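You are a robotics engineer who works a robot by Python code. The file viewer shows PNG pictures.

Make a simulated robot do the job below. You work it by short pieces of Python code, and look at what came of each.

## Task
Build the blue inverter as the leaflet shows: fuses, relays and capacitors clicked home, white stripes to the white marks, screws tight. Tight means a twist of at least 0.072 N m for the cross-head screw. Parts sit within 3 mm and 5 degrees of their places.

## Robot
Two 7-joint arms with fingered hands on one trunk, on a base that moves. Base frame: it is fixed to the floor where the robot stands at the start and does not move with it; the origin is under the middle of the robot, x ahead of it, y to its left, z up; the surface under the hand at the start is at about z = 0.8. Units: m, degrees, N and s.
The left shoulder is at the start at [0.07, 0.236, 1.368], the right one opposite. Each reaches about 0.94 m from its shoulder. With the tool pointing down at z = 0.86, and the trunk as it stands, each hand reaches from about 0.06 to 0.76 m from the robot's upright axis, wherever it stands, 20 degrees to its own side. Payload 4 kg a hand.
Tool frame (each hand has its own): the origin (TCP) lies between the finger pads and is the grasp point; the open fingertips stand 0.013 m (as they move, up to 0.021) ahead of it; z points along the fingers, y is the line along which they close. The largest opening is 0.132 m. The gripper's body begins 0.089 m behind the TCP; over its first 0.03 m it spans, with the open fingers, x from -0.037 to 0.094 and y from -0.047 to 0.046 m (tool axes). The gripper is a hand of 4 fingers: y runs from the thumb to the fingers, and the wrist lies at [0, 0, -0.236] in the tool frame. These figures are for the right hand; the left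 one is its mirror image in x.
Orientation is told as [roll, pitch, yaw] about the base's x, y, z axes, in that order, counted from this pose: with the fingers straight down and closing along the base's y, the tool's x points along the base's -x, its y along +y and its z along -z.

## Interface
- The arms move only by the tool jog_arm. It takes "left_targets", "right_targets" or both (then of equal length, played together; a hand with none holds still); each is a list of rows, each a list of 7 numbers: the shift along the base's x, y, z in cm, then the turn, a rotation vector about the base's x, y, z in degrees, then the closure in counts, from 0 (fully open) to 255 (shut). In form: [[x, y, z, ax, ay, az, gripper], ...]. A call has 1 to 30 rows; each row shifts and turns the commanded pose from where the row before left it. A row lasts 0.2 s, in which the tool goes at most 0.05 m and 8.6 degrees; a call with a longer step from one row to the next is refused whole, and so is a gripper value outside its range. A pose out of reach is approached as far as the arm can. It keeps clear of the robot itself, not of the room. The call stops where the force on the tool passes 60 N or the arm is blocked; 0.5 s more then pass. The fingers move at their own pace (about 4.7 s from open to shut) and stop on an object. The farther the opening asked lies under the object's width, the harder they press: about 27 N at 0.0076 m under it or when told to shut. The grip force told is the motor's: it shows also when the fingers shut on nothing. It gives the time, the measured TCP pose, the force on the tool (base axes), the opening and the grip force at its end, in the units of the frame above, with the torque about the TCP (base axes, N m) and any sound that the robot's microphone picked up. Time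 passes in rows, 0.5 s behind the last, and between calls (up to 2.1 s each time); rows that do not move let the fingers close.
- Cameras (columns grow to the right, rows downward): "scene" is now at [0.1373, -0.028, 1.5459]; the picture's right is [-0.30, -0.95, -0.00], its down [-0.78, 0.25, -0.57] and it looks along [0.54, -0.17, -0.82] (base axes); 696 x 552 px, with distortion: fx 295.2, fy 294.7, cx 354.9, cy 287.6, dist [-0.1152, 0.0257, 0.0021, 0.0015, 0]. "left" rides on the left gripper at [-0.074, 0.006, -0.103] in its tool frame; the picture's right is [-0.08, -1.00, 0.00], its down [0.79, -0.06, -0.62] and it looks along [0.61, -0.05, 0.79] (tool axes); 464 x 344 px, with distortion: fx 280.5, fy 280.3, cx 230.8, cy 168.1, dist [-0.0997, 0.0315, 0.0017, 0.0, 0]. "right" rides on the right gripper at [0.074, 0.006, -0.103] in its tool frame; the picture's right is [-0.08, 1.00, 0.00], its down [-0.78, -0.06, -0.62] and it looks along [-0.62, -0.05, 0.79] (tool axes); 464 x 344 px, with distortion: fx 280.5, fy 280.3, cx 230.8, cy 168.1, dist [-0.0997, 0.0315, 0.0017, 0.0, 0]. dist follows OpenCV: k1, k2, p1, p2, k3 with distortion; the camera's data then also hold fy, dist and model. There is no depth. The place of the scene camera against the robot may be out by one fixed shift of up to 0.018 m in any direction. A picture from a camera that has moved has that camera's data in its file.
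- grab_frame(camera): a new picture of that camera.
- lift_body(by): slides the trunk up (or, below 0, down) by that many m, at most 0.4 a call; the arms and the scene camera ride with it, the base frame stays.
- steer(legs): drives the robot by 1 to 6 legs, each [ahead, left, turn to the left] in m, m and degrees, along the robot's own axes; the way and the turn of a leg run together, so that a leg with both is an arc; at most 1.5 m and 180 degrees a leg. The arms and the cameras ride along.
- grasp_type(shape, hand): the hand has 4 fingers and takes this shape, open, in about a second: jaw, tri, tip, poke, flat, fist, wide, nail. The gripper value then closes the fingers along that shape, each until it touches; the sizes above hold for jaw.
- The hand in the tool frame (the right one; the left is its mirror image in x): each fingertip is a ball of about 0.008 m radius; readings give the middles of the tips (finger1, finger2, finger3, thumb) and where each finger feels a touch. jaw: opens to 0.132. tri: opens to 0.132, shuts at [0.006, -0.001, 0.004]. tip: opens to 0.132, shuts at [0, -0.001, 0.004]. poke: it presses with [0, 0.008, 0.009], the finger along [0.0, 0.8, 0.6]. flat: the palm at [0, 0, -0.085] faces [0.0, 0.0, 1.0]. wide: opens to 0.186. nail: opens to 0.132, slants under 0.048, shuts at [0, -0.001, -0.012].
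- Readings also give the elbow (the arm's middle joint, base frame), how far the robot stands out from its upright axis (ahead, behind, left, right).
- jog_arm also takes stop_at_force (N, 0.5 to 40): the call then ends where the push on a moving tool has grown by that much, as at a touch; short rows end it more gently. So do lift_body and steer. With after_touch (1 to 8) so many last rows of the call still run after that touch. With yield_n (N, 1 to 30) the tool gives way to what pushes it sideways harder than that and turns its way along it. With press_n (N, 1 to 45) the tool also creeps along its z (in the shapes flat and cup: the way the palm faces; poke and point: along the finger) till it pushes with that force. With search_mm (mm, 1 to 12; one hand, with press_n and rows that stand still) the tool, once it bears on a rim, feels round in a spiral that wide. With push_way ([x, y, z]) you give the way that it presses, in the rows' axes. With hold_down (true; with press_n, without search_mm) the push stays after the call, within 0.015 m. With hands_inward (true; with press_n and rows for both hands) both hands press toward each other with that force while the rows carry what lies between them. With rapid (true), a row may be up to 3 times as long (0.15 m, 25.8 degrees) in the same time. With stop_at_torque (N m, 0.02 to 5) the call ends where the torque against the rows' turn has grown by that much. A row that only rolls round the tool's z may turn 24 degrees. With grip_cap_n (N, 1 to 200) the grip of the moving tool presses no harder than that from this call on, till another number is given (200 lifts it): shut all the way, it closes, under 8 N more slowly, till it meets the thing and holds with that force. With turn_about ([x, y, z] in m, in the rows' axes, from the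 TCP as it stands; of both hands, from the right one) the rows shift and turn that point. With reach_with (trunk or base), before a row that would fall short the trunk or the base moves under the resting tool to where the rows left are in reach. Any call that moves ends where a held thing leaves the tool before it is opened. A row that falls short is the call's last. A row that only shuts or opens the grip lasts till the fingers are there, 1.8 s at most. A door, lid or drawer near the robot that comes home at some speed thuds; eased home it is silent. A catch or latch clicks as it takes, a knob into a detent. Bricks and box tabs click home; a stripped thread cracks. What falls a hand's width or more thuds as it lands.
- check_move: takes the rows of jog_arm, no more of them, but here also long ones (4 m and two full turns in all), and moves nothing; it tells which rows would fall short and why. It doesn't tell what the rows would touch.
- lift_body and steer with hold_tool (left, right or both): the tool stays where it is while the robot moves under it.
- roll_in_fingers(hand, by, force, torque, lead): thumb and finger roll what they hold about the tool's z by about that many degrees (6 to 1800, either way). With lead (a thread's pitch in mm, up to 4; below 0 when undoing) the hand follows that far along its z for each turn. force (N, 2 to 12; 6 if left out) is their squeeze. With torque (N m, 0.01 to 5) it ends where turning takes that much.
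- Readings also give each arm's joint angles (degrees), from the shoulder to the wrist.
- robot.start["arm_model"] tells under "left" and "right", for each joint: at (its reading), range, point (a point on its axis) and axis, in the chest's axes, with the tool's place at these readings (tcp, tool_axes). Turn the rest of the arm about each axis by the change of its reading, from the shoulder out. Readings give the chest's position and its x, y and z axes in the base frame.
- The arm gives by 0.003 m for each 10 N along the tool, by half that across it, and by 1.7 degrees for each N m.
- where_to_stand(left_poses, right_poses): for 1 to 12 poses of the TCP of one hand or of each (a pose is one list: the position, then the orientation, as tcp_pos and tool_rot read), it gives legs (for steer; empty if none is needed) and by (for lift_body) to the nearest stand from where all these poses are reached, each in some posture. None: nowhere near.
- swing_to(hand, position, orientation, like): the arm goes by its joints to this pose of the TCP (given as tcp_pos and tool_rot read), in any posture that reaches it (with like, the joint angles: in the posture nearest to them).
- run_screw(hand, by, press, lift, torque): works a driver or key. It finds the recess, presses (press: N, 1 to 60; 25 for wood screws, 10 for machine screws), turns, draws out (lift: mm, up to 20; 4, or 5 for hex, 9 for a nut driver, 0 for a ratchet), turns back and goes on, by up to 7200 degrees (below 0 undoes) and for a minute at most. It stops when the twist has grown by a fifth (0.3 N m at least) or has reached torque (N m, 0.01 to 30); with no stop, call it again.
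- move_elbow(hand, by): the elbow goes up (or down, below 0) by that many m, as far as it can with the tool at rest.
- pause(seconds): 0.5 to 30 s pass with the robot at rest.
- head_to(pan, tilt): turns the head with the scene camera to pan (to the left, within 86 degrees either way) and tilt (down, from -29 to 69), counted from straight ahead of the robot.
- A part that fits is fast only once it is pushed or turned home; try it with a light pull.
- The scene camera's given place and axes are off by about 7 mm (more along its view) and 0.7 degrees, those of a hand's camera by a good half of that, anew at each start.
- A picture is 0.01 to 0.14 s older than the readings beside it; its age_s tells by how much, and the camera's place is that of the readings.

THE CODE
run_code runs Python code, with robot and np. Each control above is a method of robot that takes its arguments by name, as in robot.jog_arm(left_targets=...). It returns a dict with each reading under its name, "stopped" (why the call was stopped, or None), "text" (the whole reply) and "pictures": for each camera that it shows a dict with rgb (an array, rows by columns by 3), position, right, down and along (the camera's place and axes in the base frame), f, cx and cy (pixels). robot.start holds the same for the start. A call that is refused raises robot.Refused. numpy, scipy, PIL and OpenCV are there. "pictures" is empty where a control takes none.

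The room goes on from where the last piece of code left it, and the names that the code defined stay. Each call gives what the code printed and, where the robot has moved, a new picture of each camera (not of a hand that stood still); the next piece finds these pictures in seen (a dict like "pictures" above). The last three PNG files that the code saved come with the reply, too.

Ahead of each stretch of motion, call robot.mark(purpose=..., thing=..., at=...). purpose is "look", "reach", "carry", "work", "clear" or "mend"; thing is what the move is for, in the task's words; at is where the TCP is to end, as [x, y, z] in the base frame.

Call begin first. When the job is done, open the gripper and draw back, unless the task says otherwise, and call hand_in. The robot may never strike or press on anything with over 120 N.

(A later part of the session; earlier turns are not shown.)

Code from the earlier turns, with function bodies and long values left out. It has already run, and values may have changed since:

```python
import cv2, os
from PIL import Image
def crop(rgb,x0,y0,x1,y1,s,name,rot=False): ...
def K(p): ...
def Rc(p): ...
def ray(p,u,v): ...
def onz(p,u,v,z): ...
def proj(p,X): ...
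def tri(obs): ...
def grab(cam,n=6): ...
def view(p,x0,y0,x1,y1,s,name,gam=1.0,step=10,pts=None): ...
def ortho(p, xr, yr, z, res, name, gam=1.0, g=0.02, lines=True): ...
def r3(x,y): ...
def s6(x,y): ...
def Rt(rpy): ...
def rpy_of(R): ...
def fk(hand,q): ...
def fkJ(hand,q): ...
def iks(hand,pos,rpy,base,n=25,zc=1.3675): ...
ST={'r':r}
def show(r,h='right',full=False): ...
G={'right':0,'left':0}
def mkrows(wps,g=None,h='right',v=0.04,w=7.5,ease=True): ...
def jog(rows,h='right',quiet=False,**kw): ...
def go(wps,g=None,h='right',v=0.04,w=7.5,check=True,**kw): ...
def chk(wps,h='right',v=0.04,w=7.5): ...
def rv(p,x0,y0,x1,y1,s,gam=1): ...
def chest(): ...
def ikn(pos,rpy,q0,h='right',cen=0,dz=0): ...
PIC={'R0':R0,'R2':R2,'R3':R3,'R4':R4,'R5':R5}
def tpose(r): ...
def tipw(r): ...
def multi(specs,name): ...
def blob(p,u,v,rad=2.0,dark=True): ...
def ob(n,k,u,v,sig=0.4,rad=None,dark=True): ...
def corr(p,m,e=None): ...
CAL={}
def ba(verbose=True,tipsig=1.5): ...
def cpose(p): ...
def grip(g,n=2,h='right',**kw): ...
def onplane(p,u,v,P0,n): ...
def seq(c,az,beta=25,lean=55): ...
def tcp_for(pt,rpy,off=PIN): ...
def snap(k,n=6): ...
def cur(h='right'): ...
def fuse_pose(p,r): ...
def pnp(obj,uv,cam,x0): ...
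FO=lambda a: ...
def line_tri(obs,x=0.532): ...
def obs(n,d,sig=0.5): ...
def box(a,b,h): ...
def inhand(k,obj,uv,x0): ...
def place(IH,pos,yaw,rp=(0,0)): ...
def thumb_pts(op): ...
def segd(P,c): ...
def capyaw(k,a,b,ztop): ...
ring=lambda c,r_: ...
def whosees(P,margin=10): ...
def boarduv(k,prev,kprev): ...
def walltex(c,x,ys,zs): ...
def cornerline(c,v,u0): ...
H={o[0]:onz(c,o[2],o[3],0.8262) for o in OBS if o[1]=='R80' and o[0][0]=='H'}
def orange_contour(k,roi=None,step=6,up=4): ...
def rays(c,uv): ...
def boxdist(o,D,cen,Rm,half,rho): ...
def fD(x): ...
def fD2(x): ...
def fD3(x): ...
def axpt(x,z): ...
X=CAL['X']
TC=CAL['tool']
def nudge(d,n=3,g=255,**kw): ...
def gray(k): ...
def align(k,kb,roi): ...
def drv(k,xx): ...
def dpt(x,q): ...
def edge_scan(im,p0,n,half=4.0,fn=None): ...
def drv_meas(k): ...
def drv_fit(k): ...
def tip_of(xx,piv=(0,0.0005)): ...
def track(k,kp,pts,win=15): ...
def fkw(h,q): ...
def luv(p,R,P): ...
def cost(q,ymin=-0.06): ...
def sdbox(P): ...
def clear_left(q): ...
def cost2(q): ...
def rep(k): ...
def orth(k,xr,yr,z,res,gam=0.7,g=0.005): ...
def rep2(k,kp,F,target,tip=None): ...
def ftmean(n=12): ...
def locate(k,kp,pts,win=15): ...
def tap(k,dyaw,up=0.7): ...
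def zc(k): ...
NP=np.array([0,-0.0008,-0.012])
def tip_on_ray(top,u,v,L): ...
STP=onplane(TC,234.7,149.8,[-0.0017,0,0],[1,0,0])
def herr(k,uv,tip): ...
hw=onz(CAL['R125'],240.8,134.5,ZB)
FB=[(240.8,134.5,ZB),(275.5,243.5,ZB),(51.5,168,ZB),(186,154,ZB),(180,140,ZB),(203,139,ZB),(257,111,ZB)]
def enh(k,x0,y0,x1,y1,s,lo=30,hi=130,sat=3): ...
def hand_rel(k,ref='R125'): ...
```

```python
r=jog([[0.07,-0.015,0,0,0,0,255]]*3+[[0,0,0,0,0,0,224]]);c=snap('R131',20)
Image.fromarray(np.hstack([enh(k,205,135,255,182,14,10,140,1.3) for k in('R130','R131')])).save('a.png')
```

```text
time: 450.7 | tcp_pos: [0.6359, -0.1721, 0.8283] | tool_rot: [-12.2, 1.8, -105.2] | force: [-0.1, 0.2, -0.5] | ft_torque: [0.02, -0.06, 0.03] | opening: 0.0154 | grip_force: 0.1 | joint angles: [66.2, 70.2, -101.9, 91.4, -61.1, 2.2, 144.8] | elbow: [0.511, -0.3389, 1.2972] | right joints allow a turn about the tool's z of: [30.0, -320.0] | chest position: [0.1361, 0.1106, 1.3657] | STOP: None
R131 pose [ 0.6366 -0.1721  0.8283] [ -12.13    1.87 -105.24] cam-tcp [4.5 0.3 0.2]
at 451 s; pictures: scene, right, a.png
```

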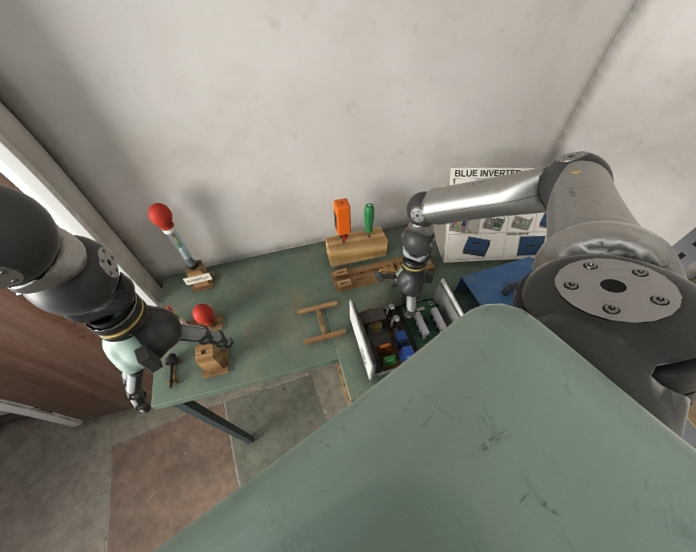

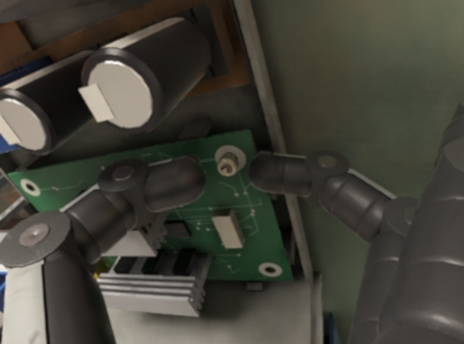

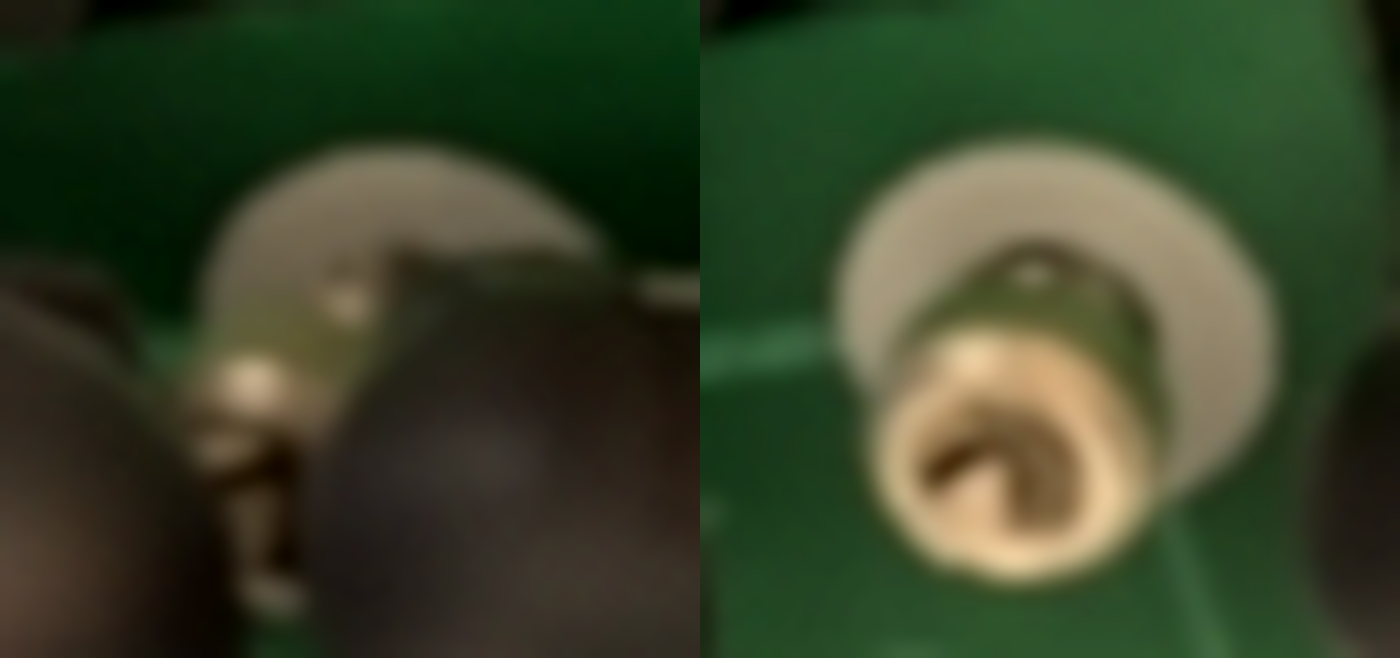

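```python
robot.mark(purpose='clear',thing='screw',at=[0.645,-0.175,0.875])
p,R=cur();rp=[0.8,0,48];s2=np.array([0.7852,-0.3243,0.8185]);t=tcp_for([s2[0],s2[1],0.838],rp,off=NP)
r=go([(p+[0.001,0,0.02],None),(p+[0.008,0,0.05],[-10,1,-103])],v=0.02,g=220);snap('R132')
robot.mark(purpose='reach',thing='screw',at=[float(t[0]),float(t[1]),0.808])
r=go([([0.69,-0.20,0.925],[-4,0,-80]),([0.76,-0.275,0.92],[0,0,0]),(t+[-0.004,0.008,0.05],[0.8,0,44]),(t,rp)],v=0.03,w=8.2)
c=snap('R133',10);p,R=cpose(PIC['R133'])
multi([(c,170,125,290,200,9,0.6,[s2,(p+R@NP)*[1,1,0]+[0,0,0.8185]]),(CAL['R132'],200,80,280,140,8,0.7)],'a.png')
```

```text
time: 452.6 | tcp_pos: [0.6449, -0.1727, 0.8777] | tool_rot: [-9.8, 0.8, -102.8] | force: [-0.9, -0.2, 0.2] | ft_torque: [0.0, 0.01, 0.0] | opening: 0.0178 | grip_force: 0.0 | joint angles: [70.9, 73.5, -98.8, 98.0, -68.5, -0.5, 146.0] | elbow: [0.4999, -0.3492, 1.3178] | right joints allow a turn about the tool's z of: [20.0, -320.0] | chest position: [0.1361, 0.1106, 1.3657] | STOP: None
R132 pose [ 0.6453 -0.1724  0.8777] [  -9.75    0.87 -102.79] cam-tcp [2.6 2.3 0.3]
time: 457.3 | tcp_pos: [0.7831, -0.3218, 0.8272] | tool_rot: [0.8, 0.3, 48.2] | force: [0.1, -0.3, 0.1] | ft_torque: [0.01, -0.03, 0.03] | opening: 0.0178 | grip_force: 0.0 | joint angles: [73.0, 62.4, -114.4, 53.9, -52.9, 15.6, -29.7] | elbow: [0.5386, -0.3037, 1.298] | right joints allow a turn about the tool's z of: [230.0, -160.0] | chest position: [0.1361, 0.1101, 1.3646] | STOP: None
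R133 pose [ 0.7832 -0.3221  0.8272] [ 0.78  0.31 48.19] cam-tcp [ 0.9 -2.2  0.2]
at 457 s; pictures: scene, right, a.png
```

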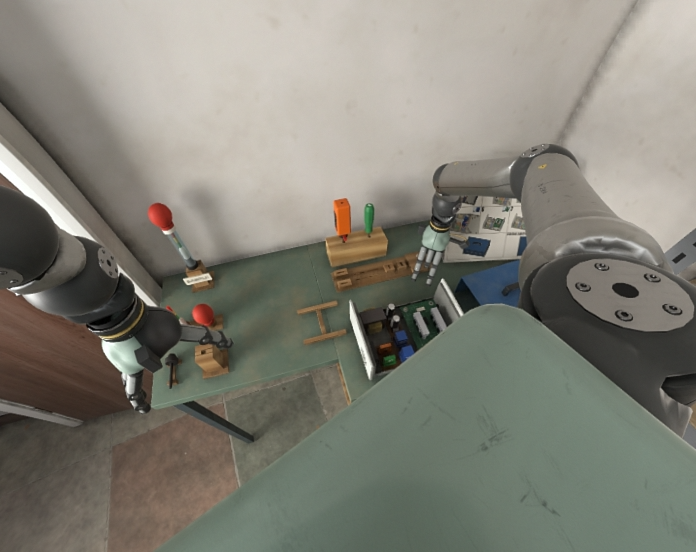

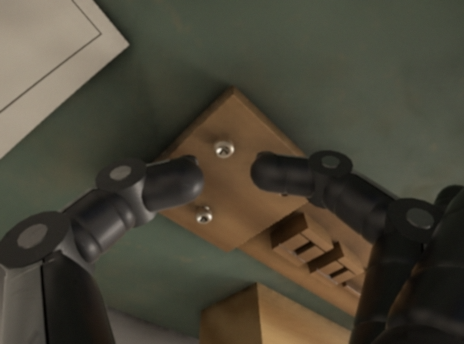

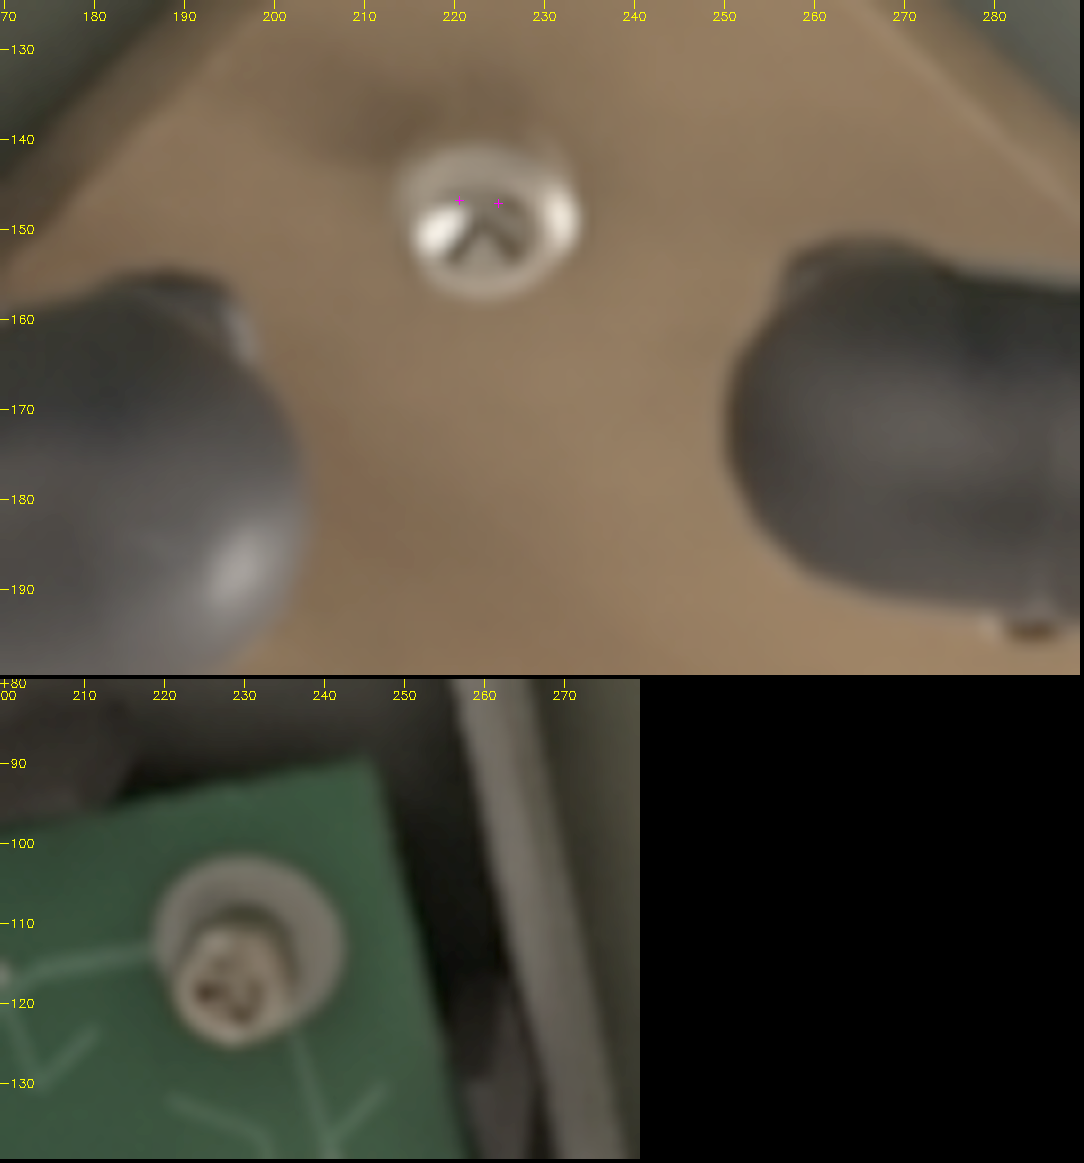

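```python
s2=onz(c,223.5,150.7,0.8185);NP=np.array([0.0008,-0.0013,-0.0104]);d=s2-(p+R@NP);print(d*1000)
r=nudge(d+[0,0,0.003],4,g=222,quiet=True);c=snap('R134',10);p,R=cpose(PIC['R134'])
multi([(c,190,140,265,195,12,0.6,[(p+R@NP)*[1,1,0]+[0,0,0.8185]])],'a.png')
```

```text
[  2.0299   1.7825 -19.1188]
R134 pose [ 0.7862 -0.3201  0.8106] [ 0.71  0.29 48.19] cam-tcp [ 1.3 -0.3  0.4]
at 459 s; pictures: scene, right, a.png
```

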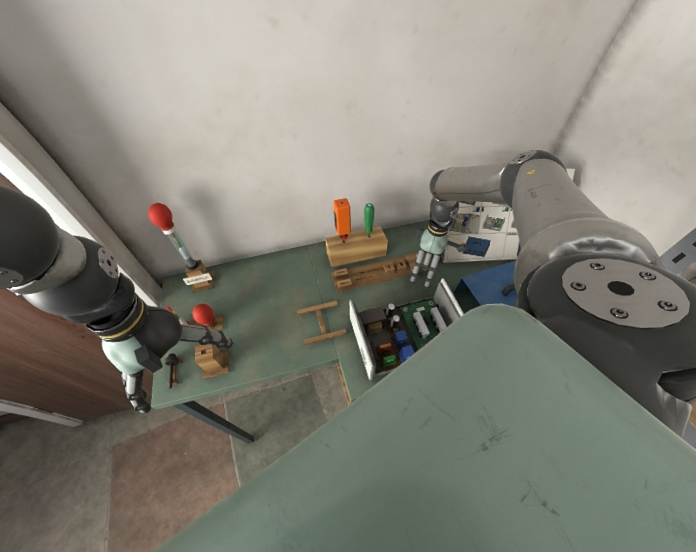

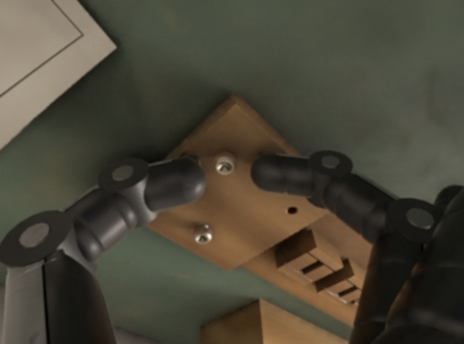

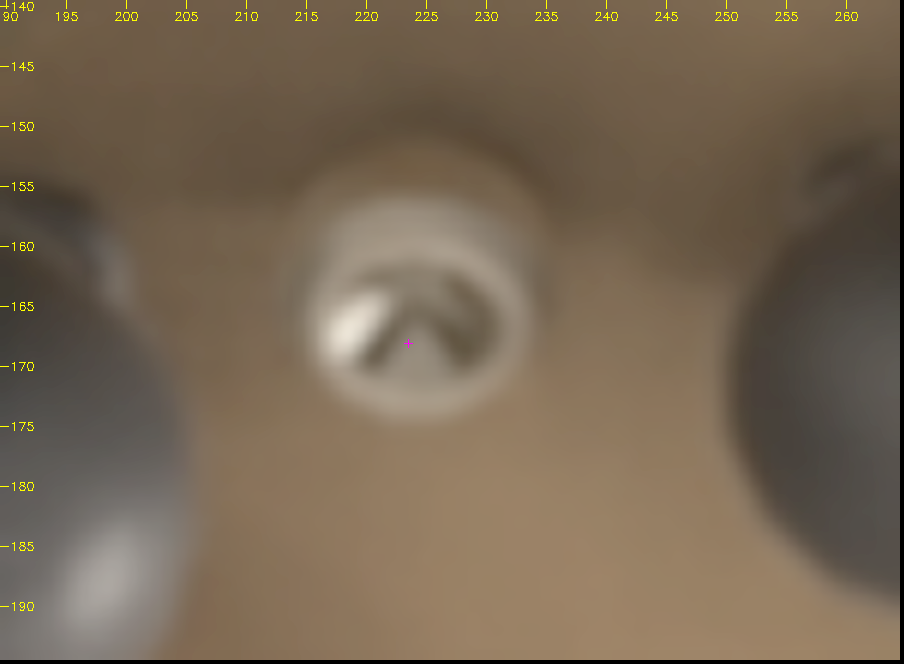

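```python
r=jog([[0,0,-0.1,0,0,0,222]]+[[0,0,0,0,0,0,222]]*3,press_n=3,quiet=True);snap('R135')
r=grip(255,4,press_n=3,grip_cap_n=5);snap('R136')
if r['right_opening']>0.002:
    robot.mark(purpose='carry',thing='screw',at=[0.501,-0.17,0.828])
    r=jog([[0,0,z,0,0,0,255] for z in (0.2,0.4,0.6,0.8,0.8,0.4)]);print(r['right_fingertips'])
c=snap('R137',15)
multi([(CAL[k],195,135,255,195,8,0.6) for k in('R135','R136','R137')],'a.png')
```

```text
R135 pose [ 0.7874 -0.3219  0.8085] [ 0.59  0.27 48.17] cam-tcp [ 0.3 -1.  -1.1]
time: 461.8 | tcp_pos: [0.7874, -0.3202, 0.8081] | tool_rot: [0.7, 0.2, 48.2] | force: [-0.1, 2.3, 3.0] | mean force: [0.37, 0.19, 2.4] | ft_torque: [-0.02, -0.01, -0.02] | opening: 0.0028 | grip_force: 5.2 | touch: [-, [0.0026, 0.0033, -0.0086], -, [0.0034, -0.0052, -0.0101]] | joint angles: [70.0, 59.4, -114.2, 49.5, -50.7, 17.4, -29.6] | elbow: [0.5454, -0.2918, 1.2832] | right joints allow a turn about the tool's z of: [230.0, -160.0] | chest position: [0.1363, 0.1106, 1.3647] | STOP: None
R136 pose [ 0.7873 -0.3203  0.8079] [ 0.7   0.19 48.18] cam-tcp [-0.7 -0.6 -1. ]
time: 463.0 | tcp_pos: [0.7869, -0.3211, 0.8309] | tool_rot: [0.7, 0.2, 48.2] | force: [0.1, -0.1, 0.3] | ft_torque: [-0.03, 0.0, -0.05] | opening: 0.0002 | grip_force: 4.6 | joint angles: [73.4, 62.4, -113.7, 53.9, -53.8, 15.2, -30.0] | elbow: [0.5422, -0.3043, 1.3013] | right joints allow a turn about the tool's z of: [230.0, -150.0] | chest position: [0.1358, 0.1105, 1.365] | stopped in row 5 (right hand): the held thing left the tool; the commanded pose is now the measured one | STOP: stopped in row 5 (right hand): the held thing left the tool; the commanded pose is now the measured one
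[[0.0229, 0.0898, -0.0028], [-0.0002, 0.0055, -0.0117], [-0.0232, 0.0906, -0.0027], [0.0003, -0.0096, -0.0131]]
R137 pose [ 0.787  -0.3212  0.8311] [ 0.64  0.26 48.19] cam-tcp [ 0.4 -0.7  1.1]
at 463 s; pictures: scene, right, a.png
```

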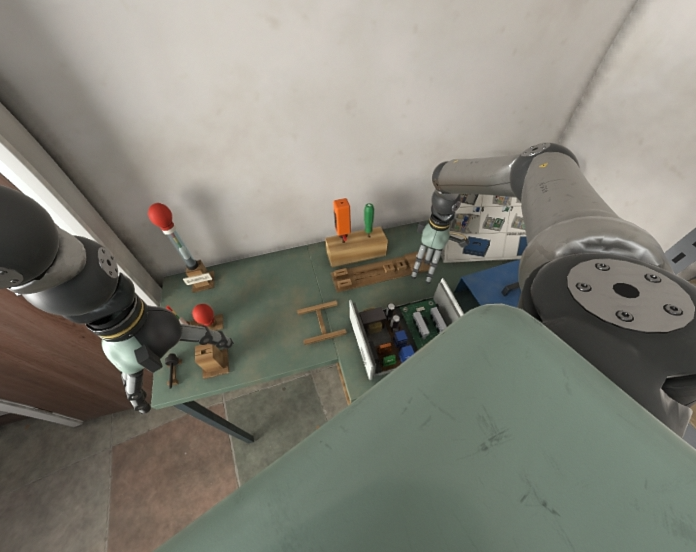

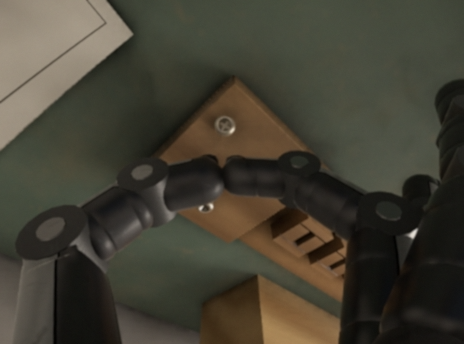

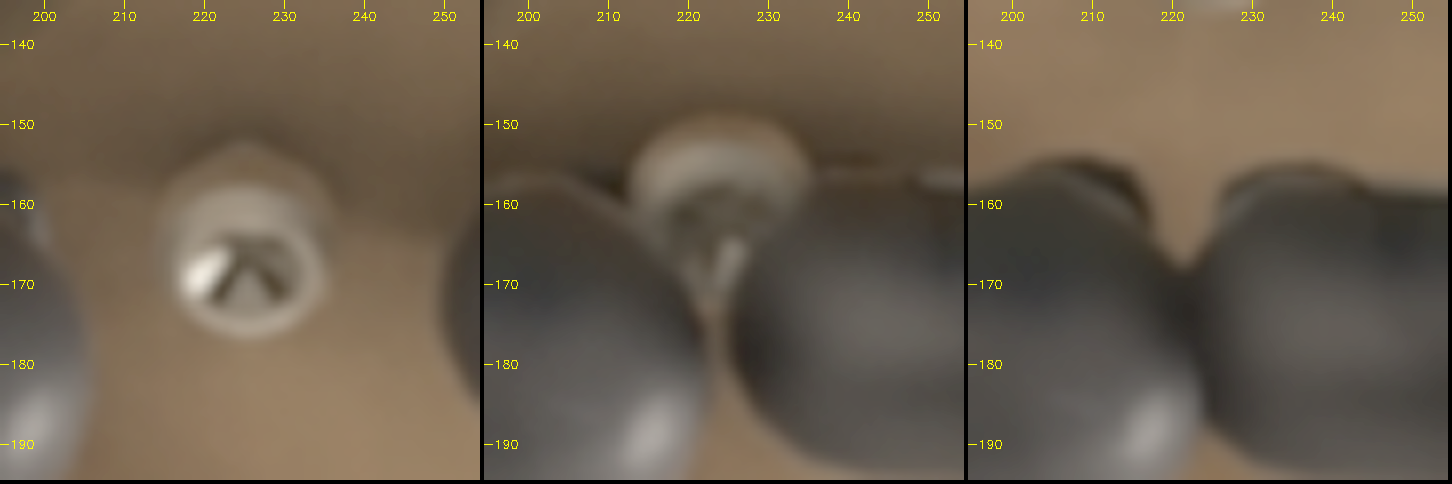

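```python
multi([(c,210,110,240,140,20,0.6)],'b.png');p,R=cpose(PIC['R137'])
s2=onz(c,224.7,125.7,0.8183);d=s2-(p+R@NP);print(d*1000,R.T@d*1000)
robot.mark(purpose='mend',thing='screw',at=[float(a) for a in p+d])
r=nudge(d+[0,0,0.0035],6,g=224,quiet=True);c=snap('R138',10);p,R=cpose(PIC['R138'])
multi([(c,190,140,265,195,12,0.6,[(p+R@NP)*[1,1,0]+[0,0,0.8183]])],'a.png')
```

```text
[ -6.1571  -5.2075 -23.159 ] [ 7.8809  0.8585 23.2061]
R138 pose [ 0.7812 -0.325   0.8112] [ 0.67  0.23 48.14] cam-tcp [ 1.  -0.1 -0.6]
at 465 s; pictures: scene, right, b.png, a.png
```

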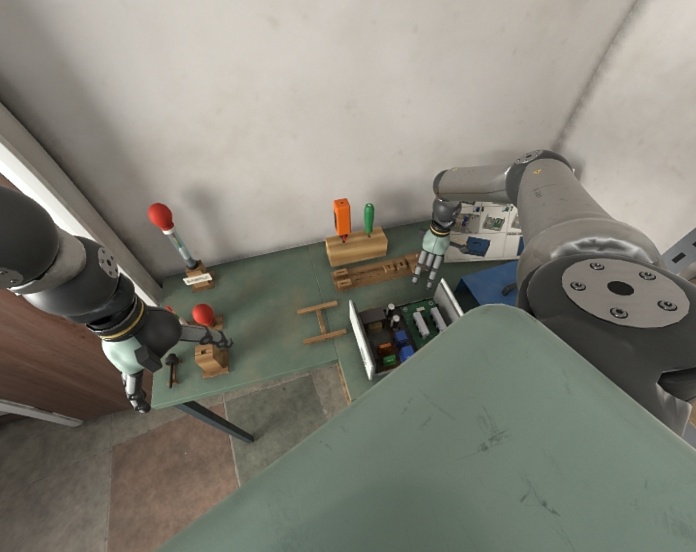

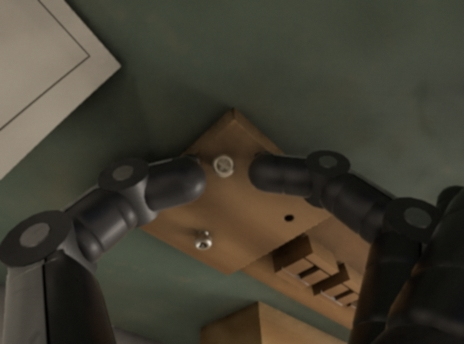

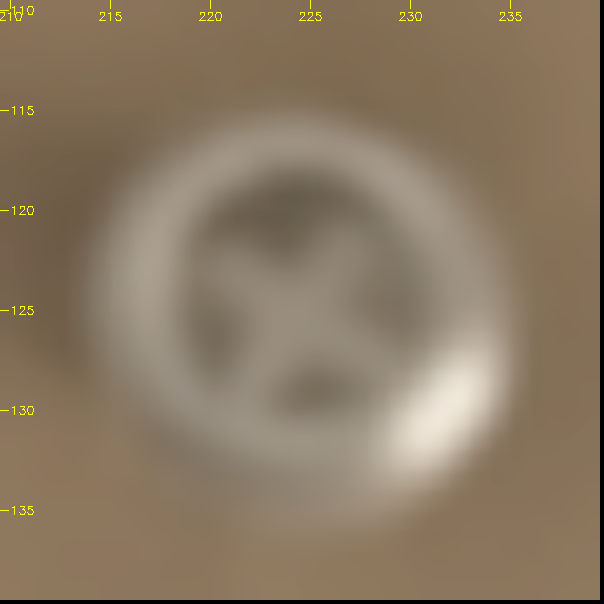

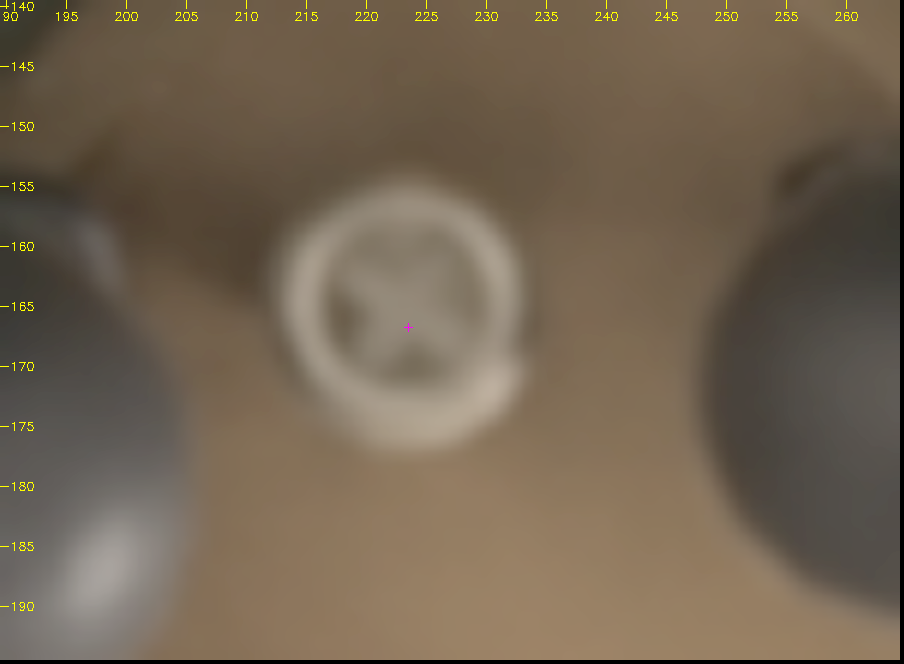

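```python
FP=[(234,86,0.8117),(229,238,0.8117),(300,236,0.816),(326,258,0.816),(127,34,0.806)]
e,m=locate('R138','R137',FP);print(e*1000,m)
def shifted(k,e): c_=dict(CAL[k]);c_['position']=np.array(c_['position'])+e;return c_
print('head',tri([(CAL['R137'],224.6,124.3),(shifted('R138',e),223,164)]))
c=CAL['R138'];h1=onz(c,*blob(PIC['R138'],289,218,5),0.8117);print('hole1',h1,'corner',onz(c,233.5,119,0.8117))
h1b=onz(CAL['R135'],*blob(PIC['R135'],*proj(CAL['R135'],[onz(CAL['R134'],292,210,0.8117)])[0],5),0.8117);print(h1b,onz(CAL['R135'],225.2,169,0.8185))
e2,m=locate('R138','R134',[(292,210,0.8117),(236,106,0.8117),(204,236,0.8185),(228,266,0.8117),(312,266,0.816)]);print(e2*1000,m,'upright head in R138 frame',onz(CAL['R134'],224.2,166.7,0.8185)-e2)
p,R=cpose(PIC['R138']);print(p+R@NP)
multi([(CAL['R137'],180,60,330,260,4,0.6),(c,180,95,330,280,4,0.6)],'a.png')
```

```text
[ 0.136  -0.9371  0.4868] (5, 2.14)
head (array([ 0.7802, -0.3292,  0.8202]), [0.1, 0.1])
hole1 [ 0.7867 -0.2765  0.8117] corner [ 0.7658 -0.3362  0.8117]
[ 0.7866 -0.2766  0.8117] [ 0.7867 -0.3237  0.8185]
[-0.37    0.4539  0.6726] (5, 0.55) upright head in R138 frame [ 0.7864 -0.3223  0.8178]
[ 0.7818 -0.3265  0.8216]
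at 465 s; pictures: a.png
```

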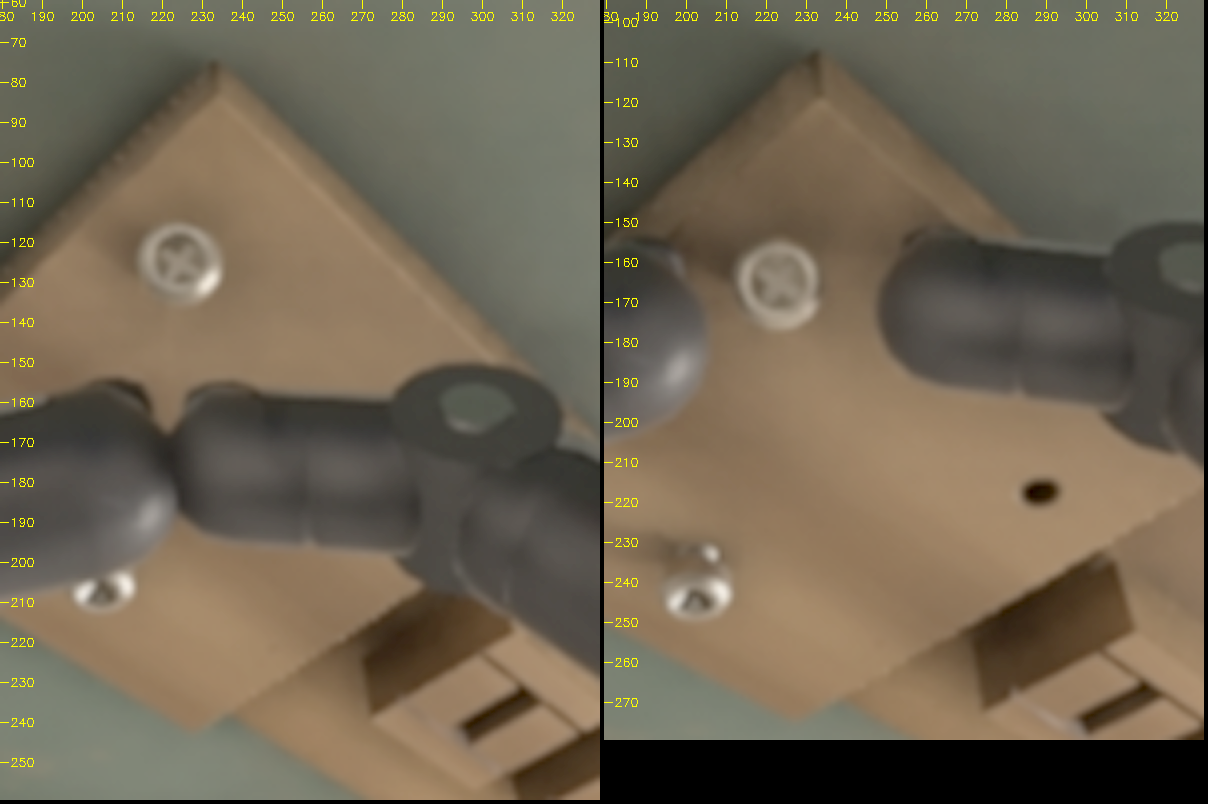

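```python
NP=np.array([0.0003,-0.0015,-0.012]);print(proj(TC,[NP]));hp=onz(c,223,164.3,0.8201);d=hp-(p+R@NP);print(d*1000)
r=jog([[d[0]*50,d[1]*50,-0.08,0,0,0,224]]*2+[[0,0,-0.07,0,0,0,224]]*2);c=snap('R139',10)
multi([(c,190,145,265,200,12,0.6,[cpose(PIC['R139'])[0]+cpose(PIC['R139'])[1]@NP])],'a.png')
```

```text
[[223.0423 175.3571]]
[-2.2788 -2.1654 -3.0926]
time: 465.6 | tcp_pos: [0.7783, -0.3279, 0.8092] | tool_rot: [0.7, 0.2, 48.2] | force: [-0.3, -0.2, 1.2] | ft_torque: [-0.02, 0.01, 0.02] | opening: 0.016 | grip_force: 0.1 | touch: [-, [0.0005, 0.0162, -0.0034], -, [-0.0039, -0.0118, -0.0032]] | joint angles: [69.8, 61.5, -113.5, 51.8, -50.7, 16.3, -30.0] | elbow: [0.5413, -0.3011, 1.2867] | right joints allow a turn about the tool's z of: [230.0, -160.0] | chest position: [0.1356, 0.1105, 1.365] | STOP: None
R139 pose [ 0.7785 -0.3281  0.8092] [ 0.71  0.24 48.17] cam-tcp [ 1.4 -1.3 -0. ]
at 466 s; pictures: scene, a.png
```

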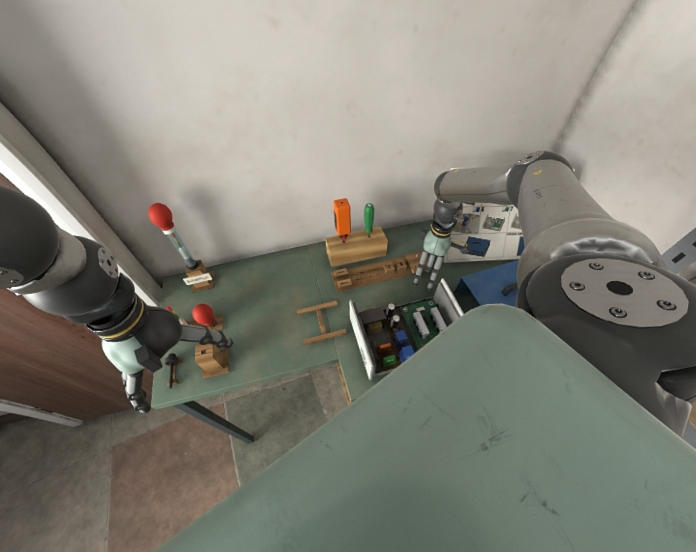

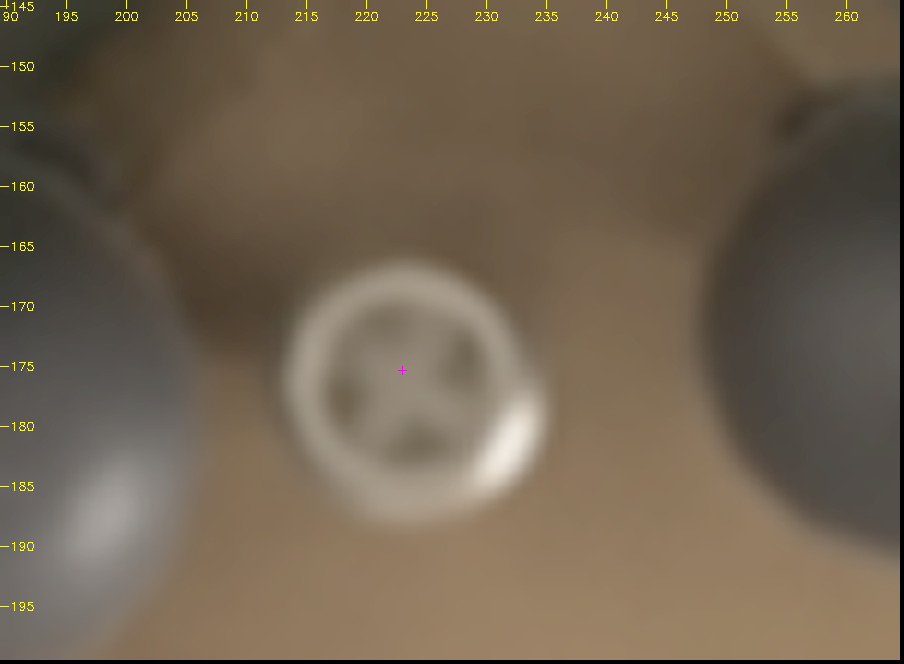

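```python
r=grip(255,1,grip_cap_n=2);print(r['right_fingertips']);c=snap('R140',10)
multi([(c,190,145,265,200,12,0.6)],'a.png')
```

```text
time: 466.9 | tcp_pos: [0.7786, -0.328, 0.8089] | tool_rot: [0.7, 0.3, 48.2] | force: [1.1, -0.5, 0.1] | mean force: [-0.03, 0.0, 1.11] | ft_torque: [0.0, 0.03, 0.0] | opening: 0.0065 | grip_force: 2.5 | touch: [-, [0.0002, 0.0046, -0.0098], -, [-0.0005, -0.006, -0.0127]] | joint angles: [69.7, 61.5, -113.5, 51.7, -50.6, 16.3, -30.0] | elbow: [0.5413, -0.3011, 1.2867] | right joints allow a turn about the tool's z of: [230.0, -160.0] | chest position: [0.1357, 0.1105, 1.3649] | STOP: None
[[0.0227, 0.0961, -0.007], [0.0002, 0.0104, -0.0111], [-0.0233, 0.0969, -0.0084], [-0.0002, -0.0149, -0.0132]]
R140 pose [ 0.7788 -0.3282  0.8089] [ 0.7   0.3  48.18] cam-tcp [ 1.4 -1.3 -0. ]
at 467 s; pictures: scene, right, a.png
```

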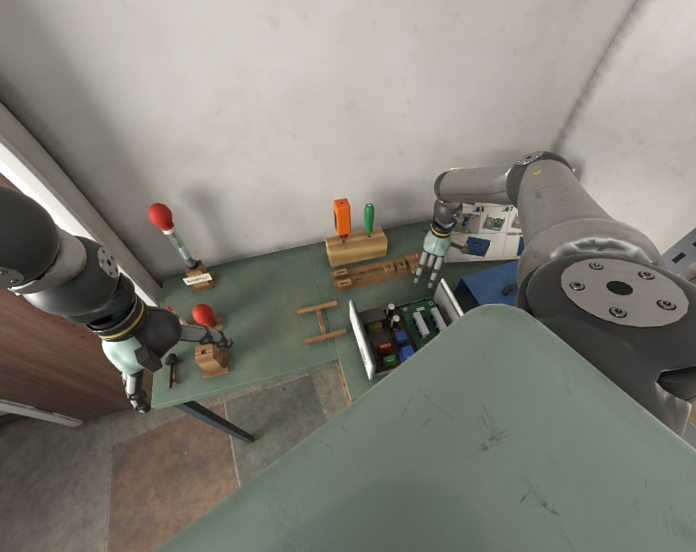

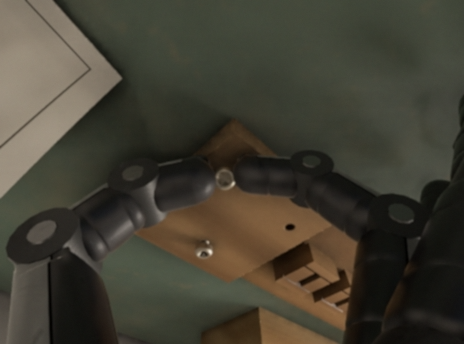

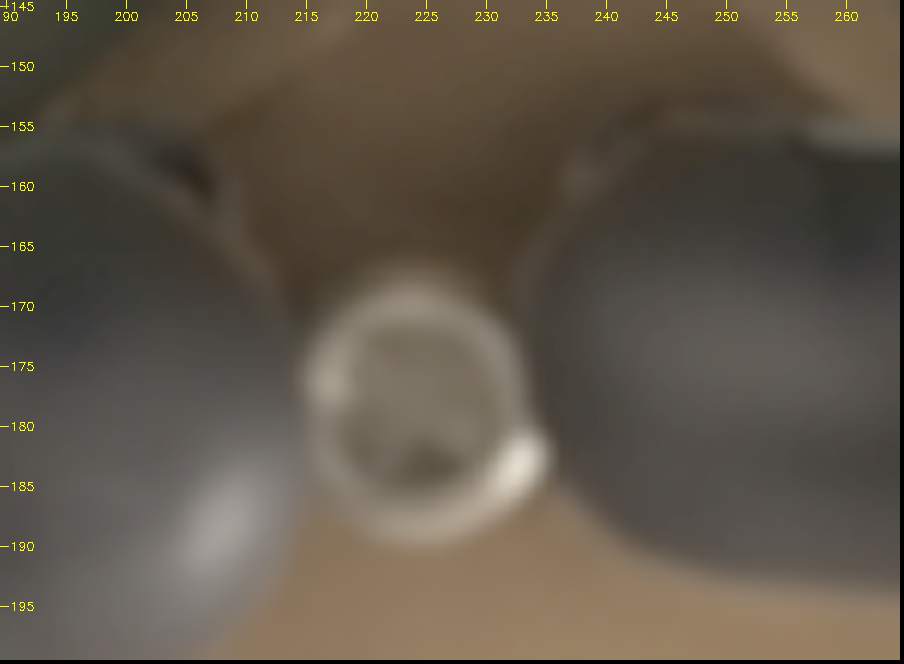

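```python
r=jog([[0.1,0.1,0.12,0,0,0,255],[0.15,0.145,0.1,0,0,0,255],[0.2,0.19,0.07,0,0,0,255],[0.17,0.165,0.02,0,0,0,255]]);print(r['right_fingertips']);c=snap('R141',10)
multi([(c,190,145,265,200,12,0.6)],'a.png')
```

```text
time: 468.2 | tcp_pos: [0.7839, -0.3223, 0.8118] | tool_rot: [0.7, 0.2, 48.2] | force: [-0.6, 0.3, -0.2] | ft_torque: [-0.01, -0.01, 0.02] | opening: 0.0065 | grip_force: 1.3 | touch: [-, [0.0001, 0.003, -0.0112], -, [-0.0018, -0.0067, -0.0128]] | joint angles: [70.3, 60.6, -113.4, 51.0, -51.4, 16.4, -30.0] | elbow: [0.5467, -0.2965, 1.2875] | right joints allow a turn about the tool's z of: [230.0, -160.0] | chest position: [0.1358, 0.1105, 1.365] | STOP: None
[[0.0226, 0.0957, -0.0053], [0.0002, 0.0104, -0.0111], [-0.0223, 0.0948, -0.0068], [-0.0002, -0.0149, -0.0132]]
R141 pose [ 0.7841 -0.3223  0.812 ] [ 0.69  0.22 48.17] cam-tcp [ 1.4 -0.3  1.4]
at 468 s; pictures: scene, right, a.png
```

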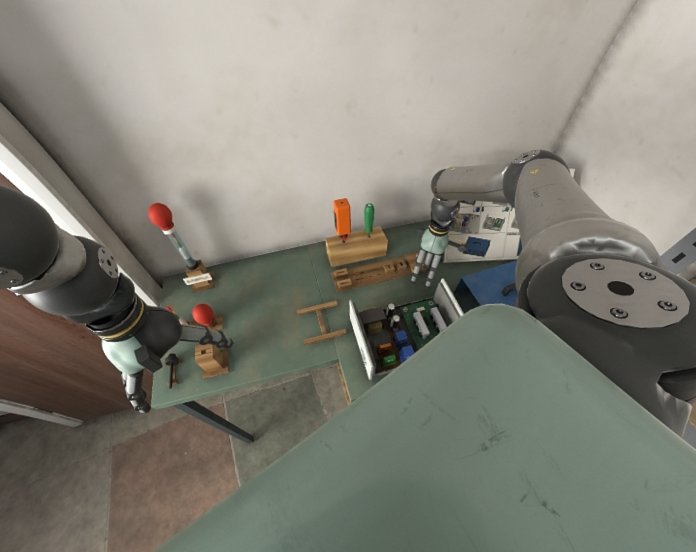

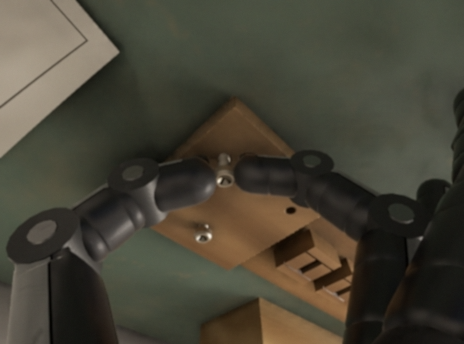

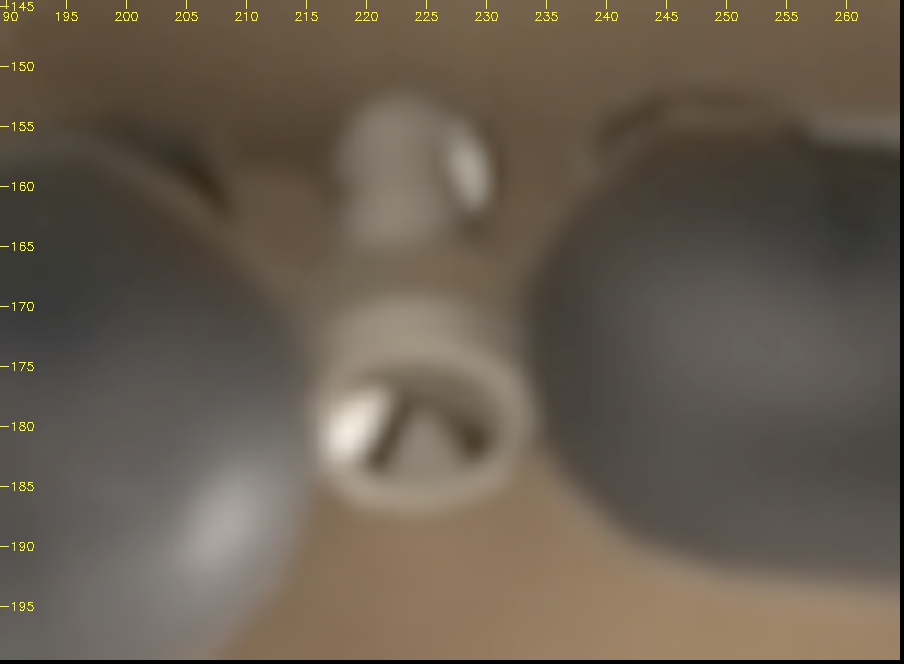

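```python
print(cur())
print(G)
```

```text
(array([ 0.7841, -0.3223,  0.812 ]), array([[-0.6669, -0.745 , -0.0115],
       [-0.7451,  0.6669,  0.0052],
       [ 0.0038,  0.012 , -0.9999]]))
{'right': 255, 'left': 0}
at 468 s; pictures: none, as the robot has not moved
```

```python
snap('R142');snap('S142')
multi([(CAL['R142'],0,0,464,344,2,0.7),(CAL['R142'],195,150,255,215,8,0.6)],'a.png')
view(CAL['S142'],0,0,696,552,2,'b.png',step=50)
print(H, X.keys())
```

```text
R142 pose [ 0.7841 -0.3223  0.812 ] [ 0.69  0.22 48.17] cam-tcp [ 1.4 -0.3  1.4]
{'HFL': array([ 0.6371, -0.1744,  0.8262]), 'HFR': array([ 0.6342, -0.2551,  0.8262]), 'HNL': array([ 0.5014, -0.1698,  0.8262])} dict_keys(['A1', 'A2', 'A3', 'A4', 'A5', 'A6', 'B1', 'B2', 'Bw', 'Bw2', 'LFl', 'LFr', 'LNl', 'LNr', 'QFl', 'QFr', 'QNl', 'QNr', 'Wl', 'Wr', 'bFL', 'bFR', 'bNL', 'bar1', 'bar2', 'bar3', 'blkNL', 'c1l', 'c1r', 'c2l', 'c2r', 'dHole', 'dTop', 'f1', 'f2', 'f2NL', 'f2NR', 'f3', 'f4', 'f5', 'f6', 'g1', 'g2', 'g3', 'g4', 'gFb', 'gFi', 'gNi', 'gr1', 'gr2', 'gr3', 'gr4', 'gsl', 'hNL', 'hNR', 'hoFL', 'nFL', 'nFR', 'nNLb', 'nNR', 'nNRb', 'o1', 'o2', 'o3', 'o4', 'oFL', 'oFR', 'oNL', 'oNLb', 'oNR', 'oNRb', 'osl', 'r1NR', 'r2FL', 'r2FR', 'rLFL', 'rLFR', 'rLNL', 'rLNR', 'rRFL', 'rRNL', 'rRNR', 'rRNRb', 's2FR', 'sF1', 'sF2', 'sF3', 'sF4', 'sHole', 'sN1', 'sN2', 'sN3', 'sN4', 'sTop', 'sc1', 'sc2', 'sc3', 'stFL', 'stFR', 'stNL', 'trFL', 'trNL'])
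at 468 s; pictures: a.png, b.png
```

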